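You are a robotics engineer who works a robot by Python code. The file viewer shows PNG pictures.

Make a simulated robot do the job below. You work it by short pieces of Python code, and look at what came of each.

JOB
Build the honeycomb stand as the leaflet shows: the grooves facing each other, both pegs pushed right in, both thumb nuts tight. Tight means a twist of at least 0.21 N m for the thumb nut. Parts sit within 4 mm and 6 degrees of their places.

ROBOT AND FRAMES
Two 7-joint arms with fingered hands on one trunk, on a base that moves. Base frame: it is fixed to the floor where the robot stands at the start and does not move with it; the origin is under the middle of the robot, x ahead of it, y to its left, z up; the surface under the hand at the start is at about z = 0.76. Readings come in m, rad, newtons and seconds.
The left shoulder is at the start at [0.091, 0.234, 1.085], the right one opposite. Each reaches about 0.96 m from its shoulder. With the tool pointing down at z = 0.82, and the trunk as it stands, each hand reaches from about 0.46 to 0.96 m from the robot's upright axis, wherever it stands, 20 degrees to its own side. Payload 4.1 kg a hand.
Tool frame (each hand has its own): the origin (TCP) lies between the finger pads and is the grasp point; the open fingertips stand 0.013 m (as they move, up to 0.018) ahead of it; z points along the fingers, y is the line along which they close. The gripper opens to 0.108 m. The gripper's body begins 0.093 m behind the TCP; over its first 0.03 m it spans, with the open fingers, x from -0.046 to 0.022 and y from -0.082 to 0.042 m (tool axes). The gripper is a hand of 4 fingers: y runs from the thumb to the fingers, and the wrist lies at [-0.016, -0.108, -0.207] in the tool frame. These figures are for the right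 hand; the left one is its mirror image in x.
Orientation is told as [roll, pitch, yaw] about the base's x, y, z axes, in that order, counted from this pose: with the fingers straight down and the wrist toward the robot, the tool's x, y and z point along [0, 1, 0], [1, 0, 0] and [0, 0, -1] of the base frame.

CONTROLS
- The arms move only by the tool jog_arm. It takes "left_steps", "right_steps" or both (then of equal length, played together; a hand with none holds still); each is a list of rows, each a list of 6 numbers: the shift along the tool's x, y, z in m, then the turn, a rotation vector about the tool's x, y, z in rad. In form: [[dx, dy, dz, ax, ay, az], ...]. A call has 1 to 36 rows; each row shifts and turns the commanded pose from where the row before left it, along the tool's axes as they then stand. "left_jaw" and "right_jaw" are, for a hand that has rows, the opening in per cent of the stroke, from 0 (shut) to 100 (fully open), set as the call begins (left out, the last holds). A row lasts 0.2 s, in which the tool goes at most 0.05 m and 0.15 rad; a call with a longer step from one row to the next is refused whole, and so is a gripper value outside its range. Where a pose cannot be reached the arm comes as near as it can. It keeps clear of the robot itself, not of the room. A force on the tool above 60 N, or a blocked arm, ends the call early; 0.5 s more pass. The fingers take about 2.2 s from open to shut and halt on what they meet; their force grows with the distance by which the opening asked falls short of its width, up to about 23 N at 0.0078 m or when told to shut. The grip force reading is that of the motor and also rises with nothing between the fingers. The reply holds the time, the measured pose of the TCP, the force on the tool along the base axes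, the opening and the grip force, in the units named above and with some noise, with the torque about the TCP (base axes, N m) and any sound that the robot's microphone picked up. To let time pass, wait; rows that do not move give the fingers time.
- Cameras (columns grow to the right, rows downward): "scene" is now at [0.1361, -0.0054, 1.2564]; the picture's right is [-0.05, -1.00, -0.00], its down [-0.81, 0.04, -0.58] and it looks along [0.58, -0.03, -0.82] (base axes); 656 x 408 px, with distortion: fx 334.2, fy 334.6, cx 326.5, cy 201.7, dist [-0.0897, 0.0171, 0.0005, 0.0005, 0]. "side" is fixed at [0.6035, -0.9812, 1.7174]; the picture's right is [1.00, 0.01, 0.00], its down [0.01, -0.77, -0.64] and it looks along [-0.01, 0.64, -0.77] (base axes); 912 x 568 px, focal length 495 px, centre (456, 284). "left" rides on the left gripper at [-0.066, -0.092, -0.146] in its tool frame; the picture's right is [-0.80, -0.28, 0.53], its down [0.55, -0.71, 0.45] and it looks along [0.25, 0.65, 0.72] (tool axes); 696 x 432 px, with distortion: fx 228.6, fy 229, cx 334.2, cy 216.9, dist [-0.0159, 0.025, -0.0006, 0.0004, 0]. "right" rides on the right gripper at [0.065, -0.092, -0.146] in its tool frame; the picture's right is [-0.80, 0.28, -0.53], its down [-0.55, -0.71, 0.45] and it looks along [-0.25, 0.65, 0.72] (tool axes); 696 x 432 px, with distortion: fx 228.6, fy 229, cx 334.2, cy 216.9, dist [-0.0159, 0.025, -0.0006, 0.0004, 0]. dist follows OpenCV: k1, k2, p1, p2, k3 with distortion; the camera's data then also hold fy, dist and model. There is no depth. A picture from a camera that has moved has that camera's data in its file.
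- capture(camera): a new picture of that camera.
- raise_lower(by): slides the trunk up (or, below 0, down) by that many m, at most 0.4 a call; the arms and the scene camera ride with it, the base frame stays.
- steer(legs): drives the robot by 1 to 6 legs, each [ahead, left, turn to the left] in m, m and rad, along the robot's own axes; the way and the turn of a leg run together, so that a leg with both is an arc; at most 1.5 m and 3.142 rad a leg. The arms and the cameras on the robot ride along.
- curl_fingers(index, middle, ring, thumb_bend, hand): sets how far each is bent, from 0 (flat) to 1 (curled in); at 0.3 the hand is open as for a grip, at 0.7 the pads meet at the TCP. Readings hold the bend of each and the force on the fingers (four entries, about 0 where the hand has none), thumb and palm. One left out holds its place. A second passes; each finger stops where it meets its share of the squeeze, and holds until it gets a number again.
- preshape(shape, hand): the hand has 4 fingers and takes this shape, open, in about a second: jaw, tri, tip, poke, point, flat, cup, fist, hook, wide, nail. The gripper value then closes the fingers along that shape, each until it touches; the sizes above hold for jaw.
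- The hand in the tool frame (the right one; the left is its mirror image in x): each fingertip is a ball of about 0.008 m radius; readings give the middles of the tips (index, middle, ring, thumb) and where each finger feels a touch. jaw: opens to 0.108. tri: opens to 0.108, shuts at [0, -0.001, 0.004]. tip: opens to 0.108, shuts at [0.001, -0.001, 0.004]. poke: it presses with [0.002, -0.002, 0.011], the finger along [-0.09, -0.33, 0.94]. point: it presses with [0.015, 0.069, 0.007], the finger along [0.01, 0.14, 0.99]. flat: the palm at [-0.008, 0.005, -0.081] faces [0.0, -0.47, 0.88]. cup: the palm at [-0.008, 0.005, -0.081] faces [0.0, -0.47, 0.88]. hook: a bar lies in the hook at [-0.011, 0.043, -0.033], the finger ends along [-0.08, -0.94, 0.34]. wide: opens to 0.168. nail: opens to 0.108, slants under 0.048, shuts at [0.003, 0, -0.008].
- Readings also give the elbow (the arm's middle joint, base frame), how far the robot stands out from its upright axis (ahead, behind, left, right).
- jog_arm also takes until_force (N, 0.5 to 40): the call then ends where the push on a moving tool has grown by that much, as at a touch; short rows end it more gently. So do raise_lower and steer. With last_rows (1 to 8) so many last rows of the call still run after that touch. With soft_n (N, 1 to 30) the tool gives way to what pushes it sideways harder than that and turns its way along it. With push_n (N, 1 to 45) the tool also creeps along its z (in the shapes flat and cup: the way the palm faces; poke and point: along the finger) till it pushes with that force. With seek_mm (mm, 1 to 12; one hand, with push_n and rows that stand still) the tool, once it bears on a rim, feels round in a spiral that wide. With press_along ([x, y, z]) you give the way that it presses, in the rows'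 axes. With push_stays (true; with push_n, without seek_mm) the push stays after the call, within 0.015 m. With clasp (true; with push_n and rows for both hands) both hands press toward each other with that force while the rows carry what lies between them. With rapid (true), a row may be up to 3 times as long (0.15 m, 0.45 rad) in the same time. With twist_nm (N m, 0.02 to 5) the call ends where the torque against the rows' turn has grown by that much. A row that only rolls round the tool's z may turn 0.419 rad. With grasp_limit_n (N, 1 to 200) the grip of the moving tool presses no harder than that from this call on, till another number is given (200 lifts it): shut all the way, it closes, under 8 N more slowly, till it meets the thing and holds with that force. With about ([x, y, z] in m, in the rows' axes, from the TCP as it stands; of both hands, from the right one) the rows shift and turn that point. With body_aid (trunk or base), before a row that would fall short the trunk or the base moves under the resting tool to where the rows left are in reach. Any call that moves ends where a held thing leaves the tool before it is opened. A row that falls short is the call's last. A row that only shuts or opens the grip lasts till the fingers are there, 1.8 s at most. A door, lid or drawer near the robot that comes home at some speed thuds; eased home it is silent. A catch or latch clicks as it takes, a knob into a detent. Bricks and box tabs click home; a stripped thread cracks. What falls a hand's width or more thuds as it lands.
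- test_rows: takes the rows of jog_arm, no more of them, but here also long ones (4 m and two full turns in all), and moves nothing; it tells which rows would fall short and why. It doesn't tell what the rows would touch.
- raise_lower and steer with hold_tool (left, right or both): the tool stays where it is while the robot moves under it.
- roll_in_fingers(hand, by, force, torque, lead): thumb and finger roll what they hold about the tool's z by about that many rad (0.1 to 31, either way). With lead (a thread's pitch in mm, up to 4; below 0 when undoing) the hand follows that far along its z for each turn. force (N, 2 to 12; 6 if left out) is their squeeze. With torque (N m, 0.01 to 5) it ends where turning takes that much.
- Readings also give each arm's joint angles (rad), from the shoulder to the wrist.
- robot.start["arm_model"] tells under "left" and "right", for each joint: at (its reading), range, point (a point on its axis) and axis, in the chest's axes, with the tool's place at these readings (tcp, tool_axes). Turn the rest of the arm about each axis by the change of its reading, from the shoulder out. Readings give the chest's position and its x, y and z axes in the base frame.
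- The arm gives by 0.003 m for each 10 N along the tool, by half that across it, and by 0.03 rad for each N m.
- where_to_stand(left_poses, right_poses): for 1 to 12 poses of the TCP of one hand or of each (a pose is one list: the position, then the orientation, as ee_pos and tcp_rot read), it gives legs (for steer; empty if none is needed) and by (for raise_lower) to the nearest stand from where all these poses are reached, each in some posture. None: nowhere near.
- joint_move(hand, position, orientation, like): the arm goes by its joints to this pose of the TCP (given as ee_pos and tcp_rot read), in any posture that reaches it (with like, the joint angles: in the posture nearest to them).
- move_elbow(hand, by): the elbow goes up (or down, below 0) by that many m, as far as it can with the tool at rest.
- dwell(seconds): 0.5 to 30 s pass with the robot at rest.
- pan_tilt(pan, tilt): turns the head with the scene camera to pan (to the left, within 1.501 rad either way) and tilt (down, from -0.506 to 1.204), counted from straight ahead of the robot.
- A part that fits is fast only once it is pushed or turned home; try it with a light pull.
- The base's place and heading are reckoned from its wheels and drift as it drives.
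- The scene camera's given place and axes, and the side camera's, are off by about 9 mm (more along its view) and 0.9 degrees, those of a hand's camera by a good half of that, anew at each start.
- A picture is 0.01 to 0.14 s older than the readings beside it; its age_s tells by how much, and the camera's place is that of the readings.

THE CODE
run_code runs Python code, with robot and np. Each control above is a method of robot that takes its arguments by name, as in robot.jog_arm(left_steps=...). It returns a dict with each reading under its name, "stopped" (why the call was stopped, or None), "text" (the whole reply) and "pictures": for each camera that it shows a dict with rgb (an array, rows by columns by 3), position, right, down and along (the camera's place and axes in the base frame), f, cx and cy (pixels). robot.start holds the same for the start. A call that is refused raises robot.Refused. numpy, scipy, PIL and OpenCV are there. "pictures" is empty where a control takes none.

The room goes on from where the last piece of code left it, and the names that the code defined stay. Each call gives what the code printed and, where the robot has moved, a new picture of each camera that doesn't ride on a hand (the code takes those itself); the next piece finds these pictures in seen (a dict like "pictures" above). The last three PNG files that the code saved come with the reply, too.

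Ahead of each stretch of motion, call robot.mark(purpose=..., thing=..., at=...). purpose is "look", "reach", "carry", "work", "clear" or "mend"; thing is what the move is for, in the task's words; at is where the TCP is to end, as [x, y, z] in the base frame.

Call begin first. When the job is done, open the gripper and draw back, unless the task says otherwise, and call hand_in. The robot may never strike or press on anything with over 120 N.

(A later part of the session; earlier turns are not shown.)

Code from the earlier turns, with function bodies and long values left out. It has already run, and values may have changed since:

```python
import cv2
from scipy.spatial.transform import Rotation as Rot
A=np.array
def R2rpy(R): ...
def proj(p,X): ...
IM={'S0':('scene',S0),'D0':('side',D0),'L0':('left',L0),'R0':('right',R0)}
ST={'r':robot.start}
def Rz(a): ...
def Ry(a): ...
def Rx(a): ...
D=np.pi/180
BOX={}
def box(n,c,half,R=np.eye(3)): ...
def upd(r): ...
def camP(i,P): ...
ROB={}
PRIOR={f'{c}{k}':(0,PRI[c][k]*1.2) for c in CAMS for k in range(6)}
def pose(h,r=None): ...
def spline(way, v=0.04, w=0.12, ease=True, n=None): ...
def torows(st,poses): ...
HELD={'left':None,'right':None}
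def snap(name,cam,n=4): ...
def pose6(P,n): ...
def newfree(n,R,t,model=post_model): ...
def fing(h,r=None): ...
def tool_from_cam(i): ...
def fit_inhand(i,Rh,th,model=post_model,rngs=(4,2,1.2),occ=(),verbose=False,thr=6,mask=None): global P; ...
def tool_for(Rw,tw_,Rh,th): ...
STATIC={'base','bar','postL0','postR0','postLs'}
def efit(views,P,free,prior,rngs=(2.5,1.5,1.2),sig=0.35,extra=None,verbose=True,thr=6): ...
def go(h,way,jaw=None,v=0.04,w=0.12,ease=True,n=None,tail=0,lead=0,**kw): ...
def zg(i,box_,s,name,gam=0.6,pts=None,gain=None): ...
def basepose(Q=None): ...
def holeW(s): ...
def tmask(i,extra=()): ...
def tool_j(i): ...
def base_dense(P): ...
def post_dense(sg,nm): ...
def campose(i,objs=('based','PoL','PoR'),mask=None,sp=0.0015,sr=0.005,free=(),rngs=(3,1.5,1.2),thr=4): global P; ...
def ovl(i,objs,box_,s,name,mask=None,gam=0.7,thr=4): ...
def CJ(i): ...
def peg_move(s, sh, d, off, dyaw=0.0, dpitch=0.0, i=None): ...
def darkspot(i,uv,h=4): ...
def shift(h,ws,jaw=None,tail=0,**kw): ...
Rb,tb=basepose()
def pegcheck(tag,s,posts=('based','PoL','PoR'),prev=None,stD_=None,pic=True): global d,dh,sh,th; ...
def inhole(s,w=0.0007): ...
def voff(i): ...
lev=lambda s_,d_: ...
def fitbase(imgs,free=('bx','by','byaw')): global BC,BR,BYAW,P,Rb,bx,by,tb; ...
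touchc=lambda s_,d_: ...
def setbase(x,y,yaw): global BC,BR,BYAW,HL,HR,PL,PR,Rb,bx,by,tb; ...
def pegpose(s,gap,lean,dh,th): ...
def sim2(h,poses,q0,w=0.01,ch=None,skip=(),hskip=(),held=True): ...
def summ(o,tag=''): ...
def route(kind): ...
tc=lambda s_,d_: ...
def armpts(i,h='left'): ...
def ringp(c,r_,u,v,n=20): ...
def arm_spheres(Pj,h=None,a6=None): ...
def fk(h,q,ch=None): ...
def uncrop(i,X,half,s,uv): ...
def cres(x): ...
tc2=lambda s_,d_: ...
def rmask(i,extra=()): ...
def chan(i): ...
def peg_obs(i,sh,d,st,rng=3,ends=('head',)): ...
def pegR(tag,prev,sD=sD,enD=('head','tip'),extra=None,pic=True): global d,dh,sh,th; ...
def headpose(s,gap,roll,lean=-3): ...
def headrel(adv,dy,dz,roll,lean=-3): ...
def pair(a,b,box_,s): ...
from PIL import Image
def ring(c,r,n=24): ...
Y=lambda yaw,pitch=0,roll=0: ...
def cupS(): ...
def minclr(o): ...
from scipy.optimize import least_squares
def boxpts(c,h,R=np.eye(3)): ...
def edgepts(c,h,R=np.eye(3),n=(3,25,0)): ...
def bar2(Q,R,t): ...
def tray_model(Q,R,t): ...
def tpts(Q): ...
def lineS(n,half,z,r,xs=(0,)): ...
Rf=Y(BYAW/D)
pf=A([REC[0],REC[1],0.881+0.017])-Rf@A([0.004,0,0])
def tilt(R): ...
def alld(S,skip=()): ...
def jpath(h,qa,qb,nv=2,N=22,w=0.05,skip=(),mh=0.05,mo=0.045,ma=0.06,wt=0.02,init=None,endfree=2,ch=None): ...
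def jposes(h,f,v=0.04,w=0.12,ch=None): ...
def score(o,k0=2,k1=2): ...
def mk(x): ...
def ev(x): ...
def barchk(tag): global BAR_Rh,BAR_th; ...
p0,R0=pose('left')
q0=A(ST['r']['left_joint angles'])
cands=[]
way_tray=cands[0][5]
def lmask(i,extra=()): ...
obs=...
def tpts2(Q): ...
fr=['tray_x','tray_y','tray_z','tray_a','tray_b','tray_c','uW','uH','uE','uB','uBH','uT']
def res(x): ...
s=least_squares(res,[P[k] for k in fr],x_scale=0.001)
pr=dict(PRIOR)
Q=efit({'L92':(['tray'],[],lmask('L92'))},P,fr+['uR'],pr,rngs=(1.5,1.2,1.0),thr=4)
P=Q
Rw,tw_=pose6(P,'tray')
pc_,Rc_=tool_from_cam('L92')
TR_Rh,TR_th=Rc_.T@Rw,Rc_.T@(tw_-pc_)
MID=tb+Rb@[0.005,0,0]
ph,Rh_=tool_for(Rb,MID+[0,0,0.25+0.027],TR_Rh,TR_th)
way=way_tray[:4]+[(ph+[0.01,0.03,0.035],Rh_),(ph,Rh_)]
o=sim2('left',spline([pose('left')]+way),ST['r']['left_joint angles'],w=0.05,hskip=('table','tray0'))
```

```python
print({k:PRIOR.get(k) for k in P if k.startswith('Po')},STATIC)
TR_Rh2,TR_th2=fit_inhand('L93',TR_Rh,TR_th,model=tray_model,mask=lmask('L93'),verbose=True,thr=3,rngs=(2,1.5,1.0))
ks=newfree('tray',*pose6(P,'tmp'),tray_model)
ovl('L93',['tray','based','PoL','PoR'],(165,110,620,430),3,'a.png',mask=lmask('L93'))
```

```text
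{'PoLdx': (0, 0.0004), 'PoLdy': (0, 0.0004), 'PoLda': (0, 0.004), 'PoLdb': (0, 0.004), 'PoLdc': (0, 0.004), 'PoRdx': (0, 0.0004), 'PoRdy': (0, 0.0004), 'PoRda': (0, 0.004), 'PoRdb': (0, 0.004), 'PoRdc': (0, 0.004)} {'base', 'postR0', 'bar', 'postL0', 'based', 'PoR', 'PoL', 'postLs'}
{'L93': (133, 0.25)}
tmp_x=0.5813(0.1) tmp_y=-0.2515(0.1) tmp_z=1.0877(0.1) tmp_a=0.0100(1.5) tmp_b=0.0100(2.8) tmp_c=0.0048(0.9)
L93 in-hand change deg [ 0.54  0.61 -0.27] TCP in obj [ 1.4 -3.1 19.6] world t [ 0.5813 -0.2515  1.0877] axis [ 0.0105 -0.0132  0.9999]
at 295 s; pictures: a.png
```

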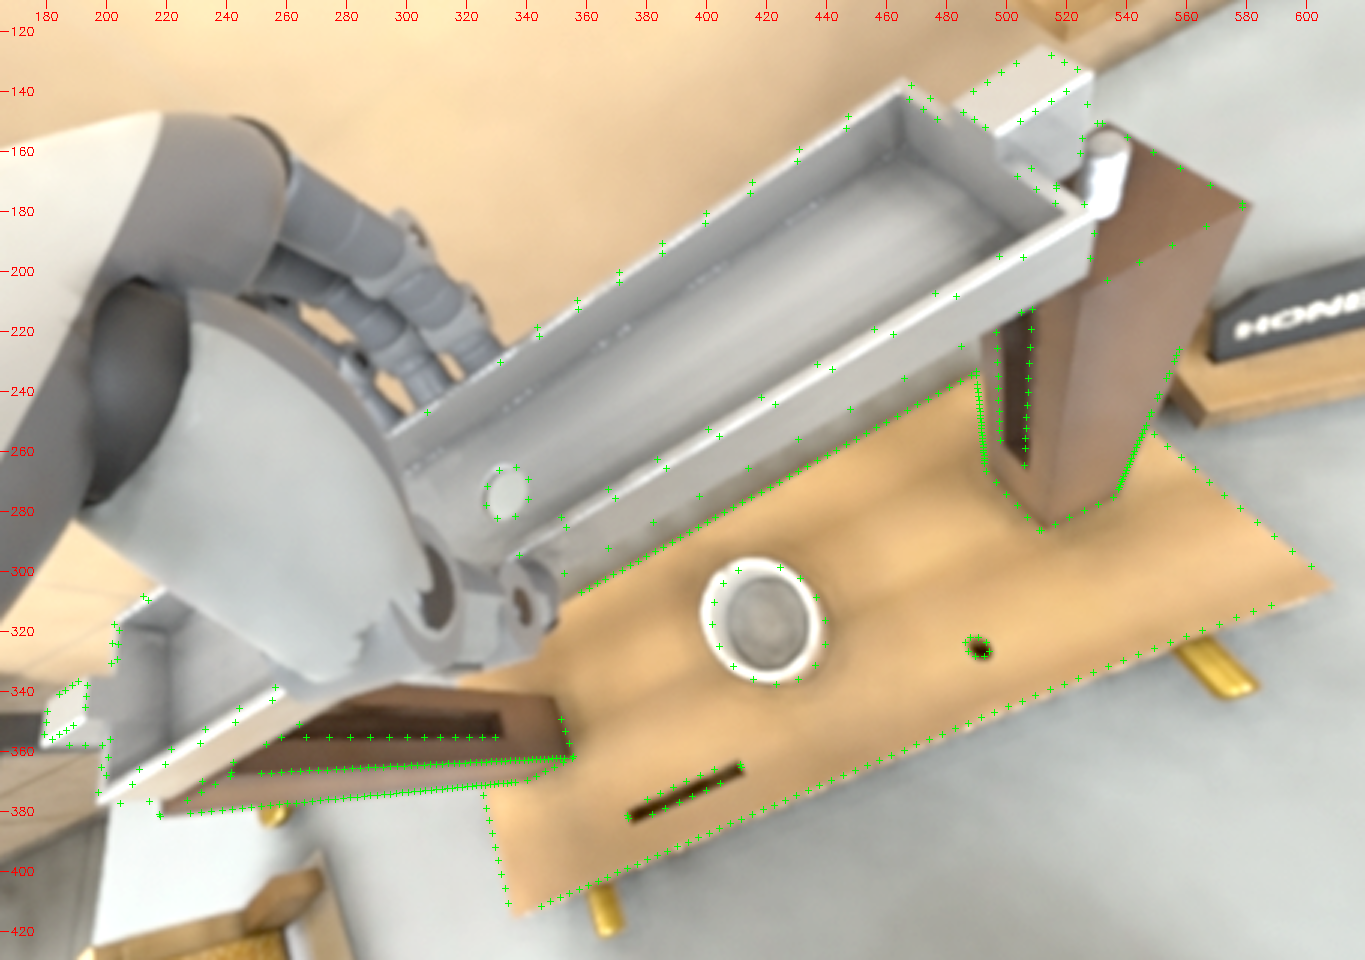

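```python
POK=[f'Po{s}d{k}' for s in 'LR' for k in 'xyabc']
def posttop(Q,s):
    nm='Po'+s; sg=1 if s=='L' else -1; R0,t0=basepose(Q); t=t0+R0@[Q['hx']+Q[nm+'dx'],sg*0.16+Q[nm+'dy'],0]; R=R0@Rot.from_rotvec([Q[nm+'da'],Q[nm+'db'],Q[nm+'dc']]).as_matrix()
    return t+R@[0,0,0.25],R
def jfit(V,n,sp=0.003,sr=0.008,thr=3,rngs=(2.5,1.5,1.0),po=True,free=None,verbose=True):
    global P
    jk=[f'j{i}_{k}' for i in V for k in range(6)]
    for k in jk: P.setdefault(k,0.)
    pr=dict(PRIOR); pr.update({k:(0,sp if int(k[-1])<3 else sr) for k in jk})
    rb={i:ROB.pop(i) for i in V if IM[i][0] in('left','right') and i in ROB and len(V[i])>2}
    ks=[n+'_'+k for k in (free or 'xyzabc')] if n else []
    try: P=efit(V,P,ks+(POK if po else [])+jk,pr,rngs=rngs,thr=thr,verbose=verbose)
    finally: ROB.update(rb)
    print({i:np.round([P[f'j{i}_{k}']*1e3 for k in range(6)],1).tolist() for i in V})
def tabrep(n,E_=0.147,z=0):
    R,t=pose6(P,n); out={}
    for s,sg in (('L',1),('R',-1)):
        top,Rp=posttop(P,s); e=t+R@[0,sg*E_,z]; g=top+Rp@[0,-sg*(0.16-E_),0]; out[s]=Rb.T@(e-g)
    print('  tab-groove (x,y,z mm) L',np.round(out['L']*1e3,2),'R',np.round(out['R']*1e3,2),'rot',np.round(Rot.from_matrix(Rb.T@R).as_rotvec()/D,2)); return out
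OB=['tray','based','PoL','PoR']; OC=['easel','gus1','gus2','cup']
jfit({'L93':(OB,OC,lmask('L93'))},'tray'); tabrep('tray')
jfit({'L93':(OB,OC,lmask('L93')),'D93':(OB,OC),'S93':(OB,OC)},'tray'); tabrep('tray')
ovl('D93',OB,(420,140,490,310),7,'a.png')
```

```text
{'L93': (582, 0.19)}
tray_x=0.5829(0.6) tray_y=-0.2497(0.5) tray_z=1.0879(0.2) tray_a=-0.0029(2.2) tray_b=0.0027(3.5) tray_c=0.0016(1.1) PoLdx=0.0000(0.2) PoLdy=0.0001(0.3) PoLda=-0.0026(2.1) PoLdb=0.0029(2.2) PoLdc=-0.0008(2.7) PoRdx=0.0003(0.2) PoRdy=-0.0003(0.2) PoRda=-0.0014(1.4) PoRdb=0.0043(2.3) PoRdc=0.0045(2.5)
{'L93': [-2.5, -0.8, 1.5, -2.2, 2.8, -2.2]}
  tab-groove (x,y,z mm) L [ 0.79 -0.63 28.6 ] R [ 2.3  -0.01 25.36] rot [0.64 0.72 0.41]
{'L93': (582, 0.2), 'D93': (289, 0.13), 'S93': (591, 0.16)}
tray_x=0.5826(0.4) tray_y=-0.2494(0.3) tray_z=1.0883(0.2) tray_a=-0.0057(1.3) tray_b=0.0027(3.0) tray_c=0.0002(0.8) PoLdx=0.0001(0.2) PoLdy=0.0001(0.2) PoLda=-0.0029(1.4) PoLdb=0.0023(1.6) PoLdc=0.0043(2.5) PoRdx=0.0003(0.2) PoRdy=-0.0004(0.2) PoRda=-0.0019(1.0) PoRdb=0.0037(1.6) PoRdc=0.0001(2.3)
{'L93': [-2.8, -0.5, 1.2, -1.4, 3.1, -2.5], 'D93': [3.8, 0.2, -2.5, 0.0, -3.1, 1.0], 'S93': [-2.6, 0.6, 0.2, 1.5, 2.5, -2.0]}
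  tab-groove (x,y,z mm) L [ 0.73 -0.46 28.53] R [ 1.86  0.37 26.14] rot [0.48 0.73 0.33]
at 295 s; pictures: a.png
```

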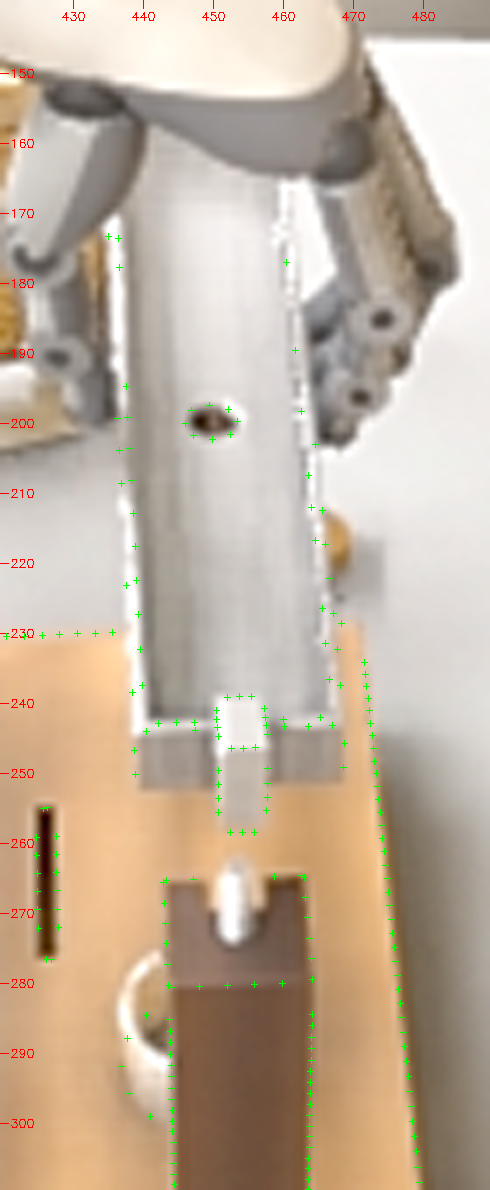

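```python
def target(n,dz,E_=0.147,z=0):
    tl,Rl=posttop(P,'L'); tr,Rr=posttop(P,'R'); y=(tl-tr); y[2]=0; y/=np.linalg.norm(y); R=np.c_[np.cross(y,[0,0,1]),y,[0,0,1]]
    return R,(tl+tr)/2+[0,0,dz-z]
def deltapose(h,n,Rt,tt):
    R,t=pose6(P,n); dR=Rt@R.T; p,Rh=pose(h); return tt+dR@(p-t),dR@Rh
def remeasure(h,n,tag,model,mask,cams=('D','S'),thr=3):
    # carry the last in-hand pose over to a new picture
    i0=LAST[n]; R,t=pose6(P,n); pj,Rj=tool_j(i0); Rh,th=Rj.T@R,Rj.T@(t-pj)
    i=h[0].upper()+tag; snap(i,h,6)
    for k in range(6): P[f'j{i}_{k}']=P[f'j{i0}_{k}']
    pj,Rj=tool_j(i); newfree(n,Rj@Rh,pj+Rj@th,model); OB=[n,'based','PoL','PoR']; V={i:(OB,OC,mask(i))}
    for c in cams:
        j=c+tag; snap(j,'side' if c=='D' else 'scene',6); V[j]=(OB,OC)
        for k in range(6): P[f'j{j}_{k}']=P.get(f'j{c}{i0[1:]}_{k}',0.)
    jfit(V,n,thr=thr); LAST[n]=i
    R,t=pose6(P,n); pj,Rj=tool_j(i); print('  in-hand change deg',np.round(Rot.from_matrix(Rj.T@R@Rh.T).as_rotvec()/D,2),'mm',np.round((Rj.T@(t-pj)-th)*1e3,1))
LAST={'tray':'L93'}
Rt,tt=target('tray',0.004); pg,Rg=deltapose('left','tray',Rt,tt); p,R=pose('left')
mid=(pg+[0,0,0.012],Rg)
r=go('left',[mid,(pg,Rg)],v=0.008,tail=1)
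remeasure('left','tray','94',tray_model,lmask); tabrep('tray')
ovl('D94',OB,(425,215,485,300),12,'a.png'); ovl('L94',OB,(165,110,620,430),3,'b.png',mask=lmask('L94'))
```

```text
go left 6 rows; stopped None err [ 2.   1.2 -2.2] [-0.  -0.   0.3] F [-0.7, 0.4, -2.2] w 0.0465 q [1.66, 0.4, -1.958, 2.175, 0.728, -1.417, 2.438] elb [0.5527, 0.0406, 1.463]  clr (0.207, 'studL')
{'L94': (582, 0.21), 'D94': (290, 0.13), 'S94': (536, 0.15)}
tray_x=0.5823(0.4) tray_y=-0.2498(0.3) tray_z=1.0639(0.1) tray_a=-0.0060(1.3) tray_b=-0.0056(3.0) tray_c=-0.0070(0.8) PoLdx=0.0002(0.2) PoLdy=-0.0001(0.2) PoLda=-0.0010(1.4) PoLdb=0.0020(1.6) PoLdc=0.0027(2.5) PoRdx=0.0003(0.1) PoRdy=-0.0006(0.1) PoRda=-0.0014(1.0) PoRdb=0.0042(1.5) PoRdc=0.0027(2.3)
{'L94': [-1.6, -0.2, 1.5, -0.8, 0.7, -1.5], 'D94': [4.2, -0.1, -2.4, -0.2, -3.4, 0.8], 'S94': [-1.5, -0.2, 0.1, 0.6, 1.3, -1.9]}
  in-hand change deg [-0.21 -0.5   0.4 ] mm [-0.6 -0.  -0. ]
  tab-groove (x,y,z mm) L [ 1.34 -0.08  1.9 ] R [0.46 0.3  4.02] rot [-0.41 -0.24 -0.06]
at 297 s; pictures: scene, side, a.png, b.png
```

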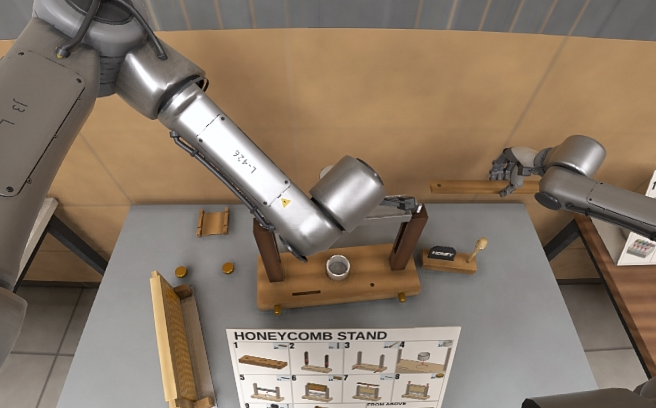

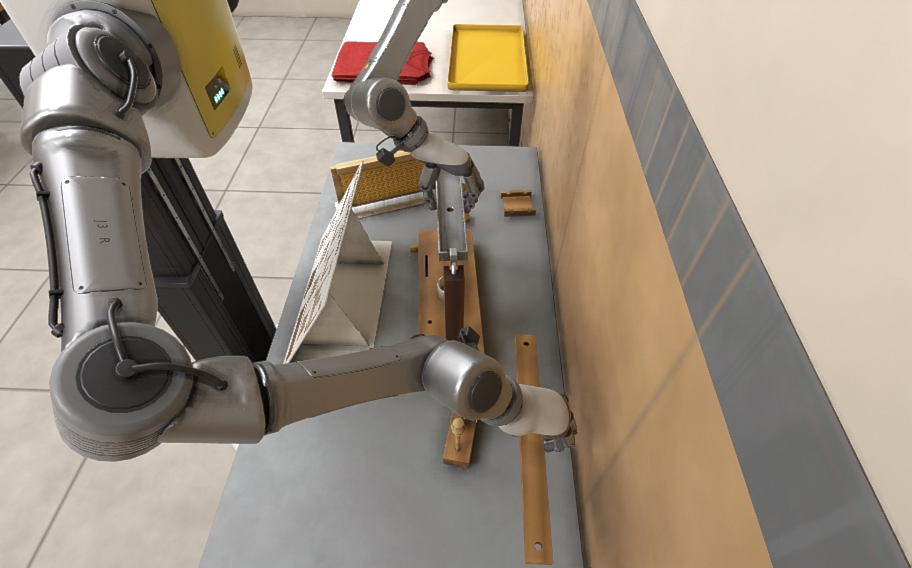

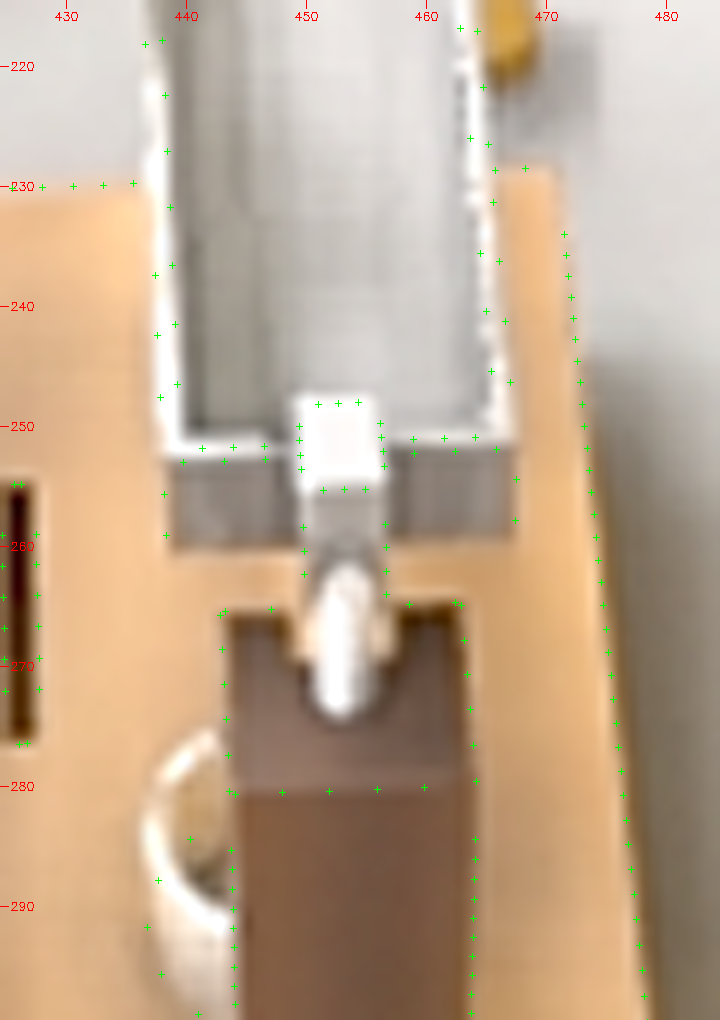

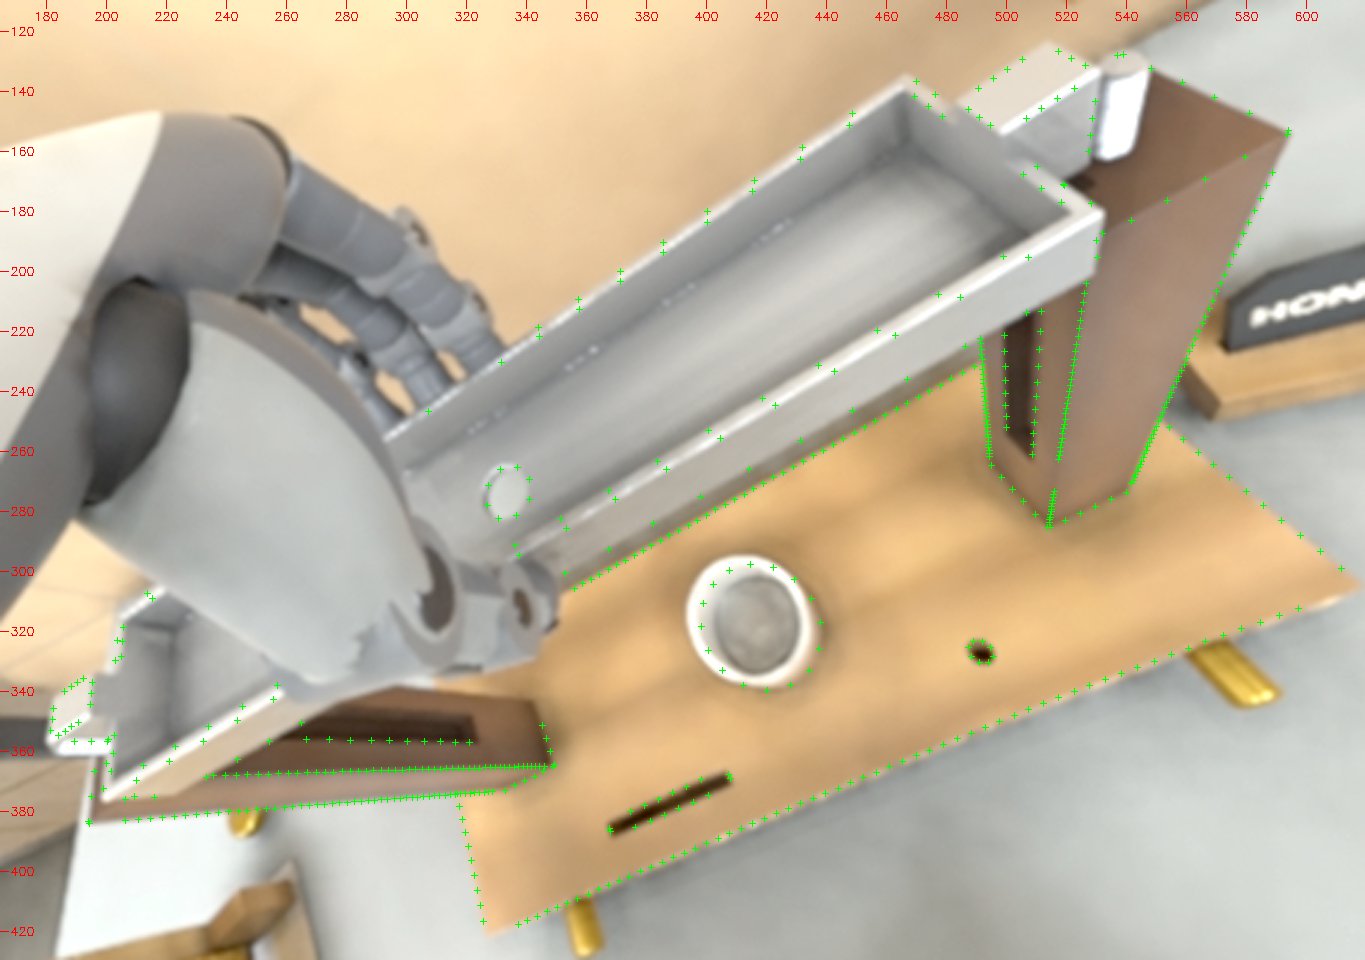

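```python
p,R=pose('left'); Rg=Rz(0.15*D)@Rx(0.3*D)@R
rows=torows((p,R),[(p+[-0.0008,0,-0.001],Rg)]+[(p+[-0.0008,0,-0.001-0.004*k],Rg) for k in range(1,9)])
r=upd(robot.jog_arm(left_steps=rows,until_force=3)); print(r['stopped'],r['time'],r.get('sound',''),np.round((pose('left')[0]-p)*1e3,1)); fing('left')
remeasure('left','tray','95',tray_model,lmask); tabrep('tray'); barchk('95')
ovl('L95',OB,(165,60,660,430),3,'b.png',mask=lmask('L95'))
```

```text
None 299.2  [ -0.7  -0.4 -31.9]
   tips [[-0.0078, 0.0305, 0.0041], [0.0102, 0.0313, 0.004], [0.0275, 0.031, 0.0007], [0.0026, -0.0329, 0.0035]] 
   touch [[-0.0094, 0.0244, 0.0045], [0.0102, 0.0248, 0.0035], [0.0275, 0.0248, -0.0008], [0.0036, -0.0272, 0.0028]] ff [6.5, 2.5, 2.0, 0.2, 11.1, 0.1] w 0.0463 g 11.6 F [0.8, 0.0, -2.4] T [-0.02, -0.02, 0.02]
{'L95': (549, 0.21), 'D95': (283, 0.14), 'S95': (475, 0.17)}
tray_x=0.5807(0.3) tray_y=-0.2501(0.3) tray_z=1.0310(0.1) tray_a=-0.0009(1.3) tray_b=-0.0055(3.1) tray_c=0.0020(0.9) PoLdx=0.0008(0.2) PoLdy=0.0001(0.2) PoLda=-0.0015(1.4) PoLdb=-0.0047(1.6) PoLdc=0.0011(2.5) PoRdx=0.0012(0.1) PoRdy=-0.0003(0.1) PoRda=0.0003(0.8) PoRdb=0.0001(1.6) PoRdc=0.0053(2.1)
{'L95': [0.6, 0.6, -0.3, 3.6, -2.0, -4.2], 'D95': [4.4, 2.0, -1.1, 1.6, -3.6, -1.0], 'S95': [-0.9, 0.3, 0.0, 1.2, 0.4, -2.4]}
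  in-hand change deg [ 0.02 -0.01 -0.06] mm [-0.2  0.2  0.4]
  tab-groove (x,y,z mm) L [  0.36  -0.67 -31.2 ] R [ -0.42   0.2  -28.75] rot [-0.47 -0.65  0.16]
  bar holes px [136.6 151.3] [476.  353.6] w 0.0322 ff [4.8, 2.3, 1.9, 0.1, 9.0, 0.0] tips [[0.0088, 0.0205, 0.0039], [-0.01, 0.0211, 0.0045], [-0.0283, 0.0208, -0.0003], [-0.0018, -0.0262, 0.0036]]
at 299 s; pictures: scene, side, b.png
```

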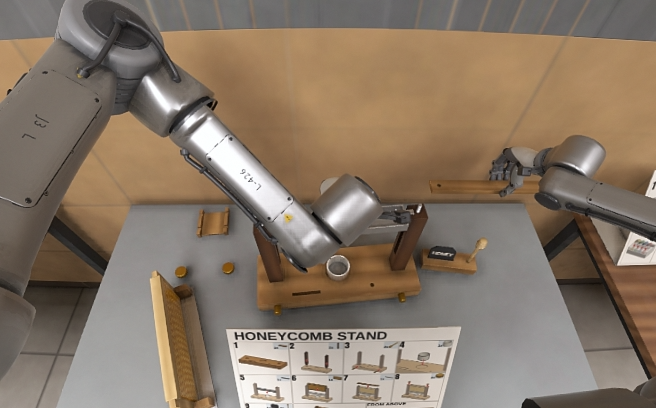

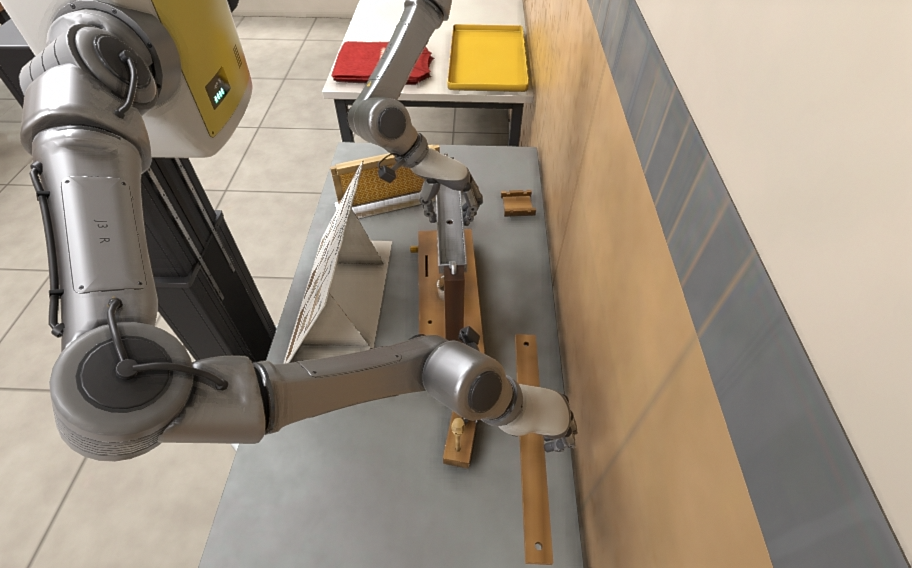

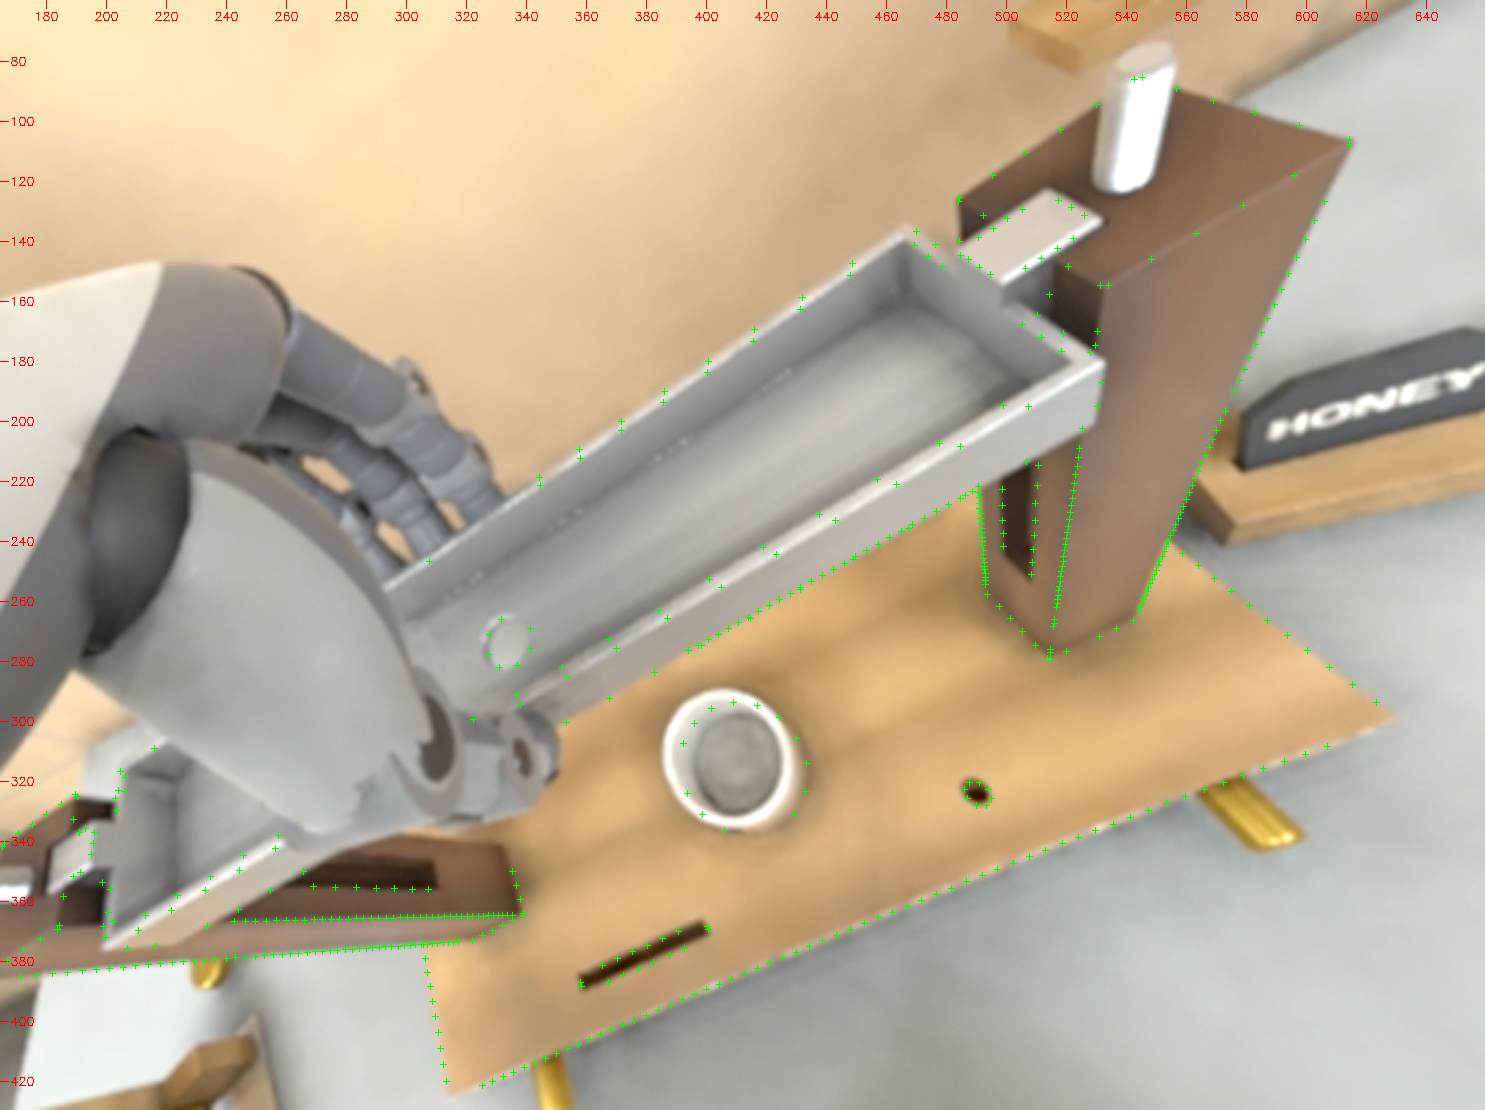

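```python
p,R=pose('left'); Rg=Rx(0.4*D)@Ry(0.3*D)@R
poses=[(p+[0.0002,0,-0.005*k],Rg) for k in range(1,29)]+[(p+[0.0002,0,-0.14-0.003*k],Rg) for k in range(1,7)]
o=sim2('left',poses[::3],ST['r']['left_joint angles'],w=0.05,held=False); summ(o)
if min(x[2][0] for x in o)>0.025:
    r=upd(robot.jog_arm(left_steps=torows((p,R),poses),until_force=4)); print(r['stopped'],r['time'],r.get('sound',''),np.round((pose('left')[0]-p)*1e3,1),r['left_joint angles']); fing('left')
    remeasure('left','tray','96',tray_model,lmask); tabrep('tray'); barchk('96')
    ovl('L96',OB,(0,0,696,432),2,'b.png',mask=lmask('L96'))
```

```text
12 arm (0.043, 'easel', 11) hand (0.039, 'cup', 11) held (9, None, 0) bad [] marg 0.39 dq 0.04 q [ 1.34  0.2  -2.18  1.76  0.47 -1.27  2.48] elb [0.54 0.01 1.32]
stopped in row 33 (left hand): the force on the tool changed by as much as was asked; the commanded pose now lies on the row's line, as far along as the tool got 306.4  [   2.6    0.9 -151.1] [1.314, 0.232, -2.126, 1.787, 0.452, -1.323, 2.442]
   tips [[-0.0081, 0.0303, 0.0053], [0.0102, 0.0313, 0.004], [0.0275, 0.0314, 0.0002], [0.0026, -0.0329, 0.0035]] 
   touch [[-0.008, 0.0257, 0.0045], [0.0095, 0.0251, 0.0037], [0.0286, 0.0255, 0.0003], [0.0023, -0.0277, 0.0032]] ff [6.1, 2.8, 1.8, 0.0, 11.7, 0.0] w 0.0453 g 11.9 F [-0.6, 0.2, -1.7] T [0.05, 0.03, -0.03]
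{'L96': (291, 0.16), 'D96': (297, 0.14), 'S96': (336, 0.13)}
tray_x=0.5815(0.2) tray_y=-0.2496(0.2) tray_z=0.8806(0.2) tray_a=0.0029(1.5) tray_b=0.0055(3.4) tray_c=0.0023(1.0) PoLdx=0.0005(0.1) PoLdy=0.0004(0.2) PoLda=-0.0044(2.8) PoLdb=0.0025(2.0) PoLdc=0.0006(2.6) PoRdx=0.0004(0.1) PoRdy=-0.0004(0.1) PoRda=-0.0015(1.6) PoRdb=0.0021(1.8) PoRdc=-0.0029(3.2)
{'L96': [0.5, -0.6, 1.7, 0.6, -3.1, 0.5], 'D96': [2.4, -0.4, -3.4, -0.7, -1.9, 2.1], 'S96': [-1.5, -1.6, 0.2, -1.0, 1.4, -1.8]}
  in-hand change deg [ 0.13 -0.08 -0.2 ] mm [ 0.7 -0.7 -0.2]
  tab-groove (x,y,z mm) L [  -0.71   -1.27 -179.61] R [   0.98    0.3  -181.12] rot [ 0.31 -0.14  0.29]
  bar holes px [136.7 152.6] [477.1 353.3] w 0.0322 ff [3.9, 2.3, 2.2, 0.1, 8.3, 0.1] tips [[0.0088, 0.0205, 0.0039], [-0.0095, 0.0206, 0.0042], [-0.0271, 0.0203, 0.0], [-0.0018, -0.0262, 0.0036]]
at 306 s; pictures: scene, side, b.png
```

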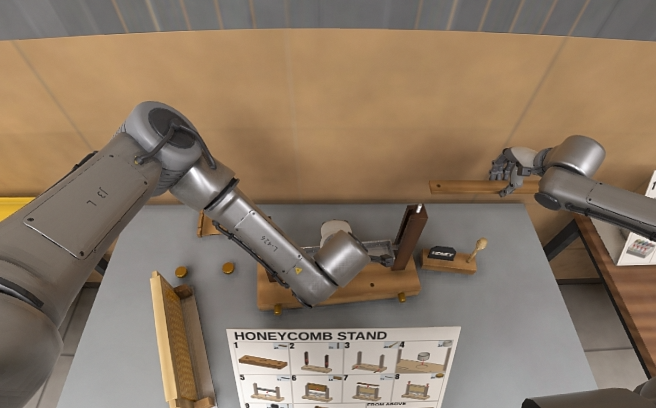

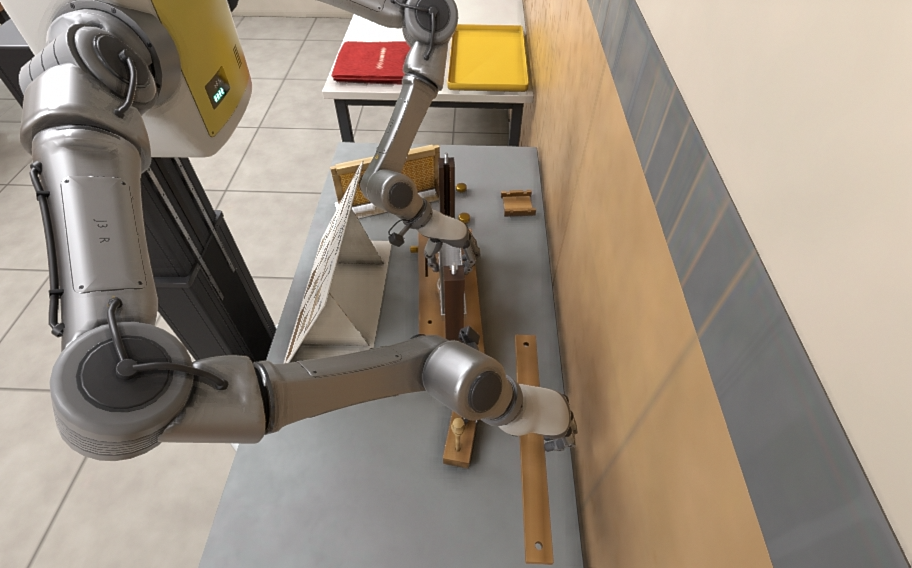

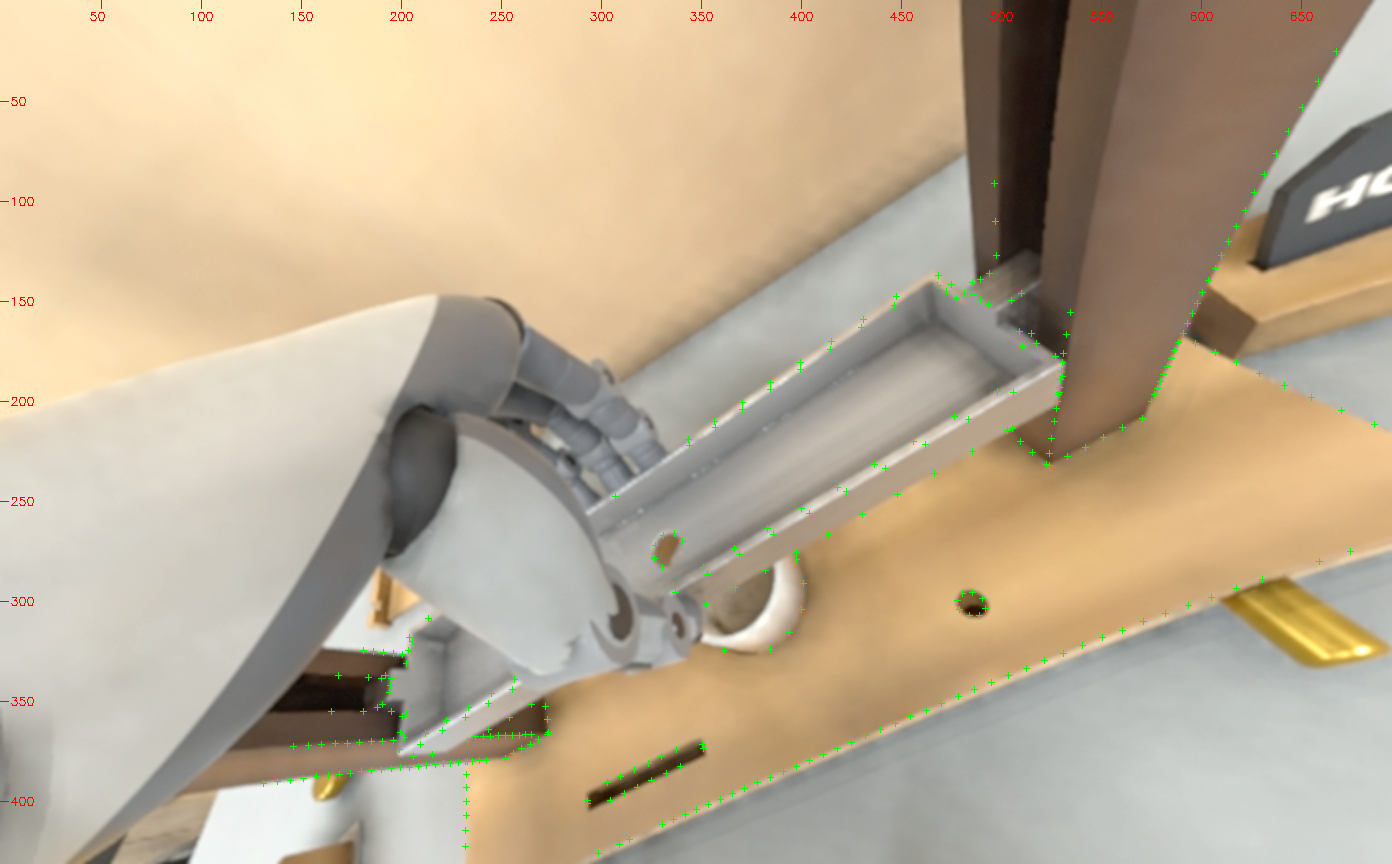

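```python
box('trayS',tb+Rb@[0.005,0,0.081],[0.026,0.136,0.011],Rb)
zg('L89',(310,5,420,135),7,'a.png',gam=1.0)
zg('D96',(320,135,450,225),10,'b.png',gam=1.0)
zg('L91',(0,0,420,210),3,'c.png',gam=1.0)
```

```text
at 306 s; pictures: a.png, b.png, c.png
```

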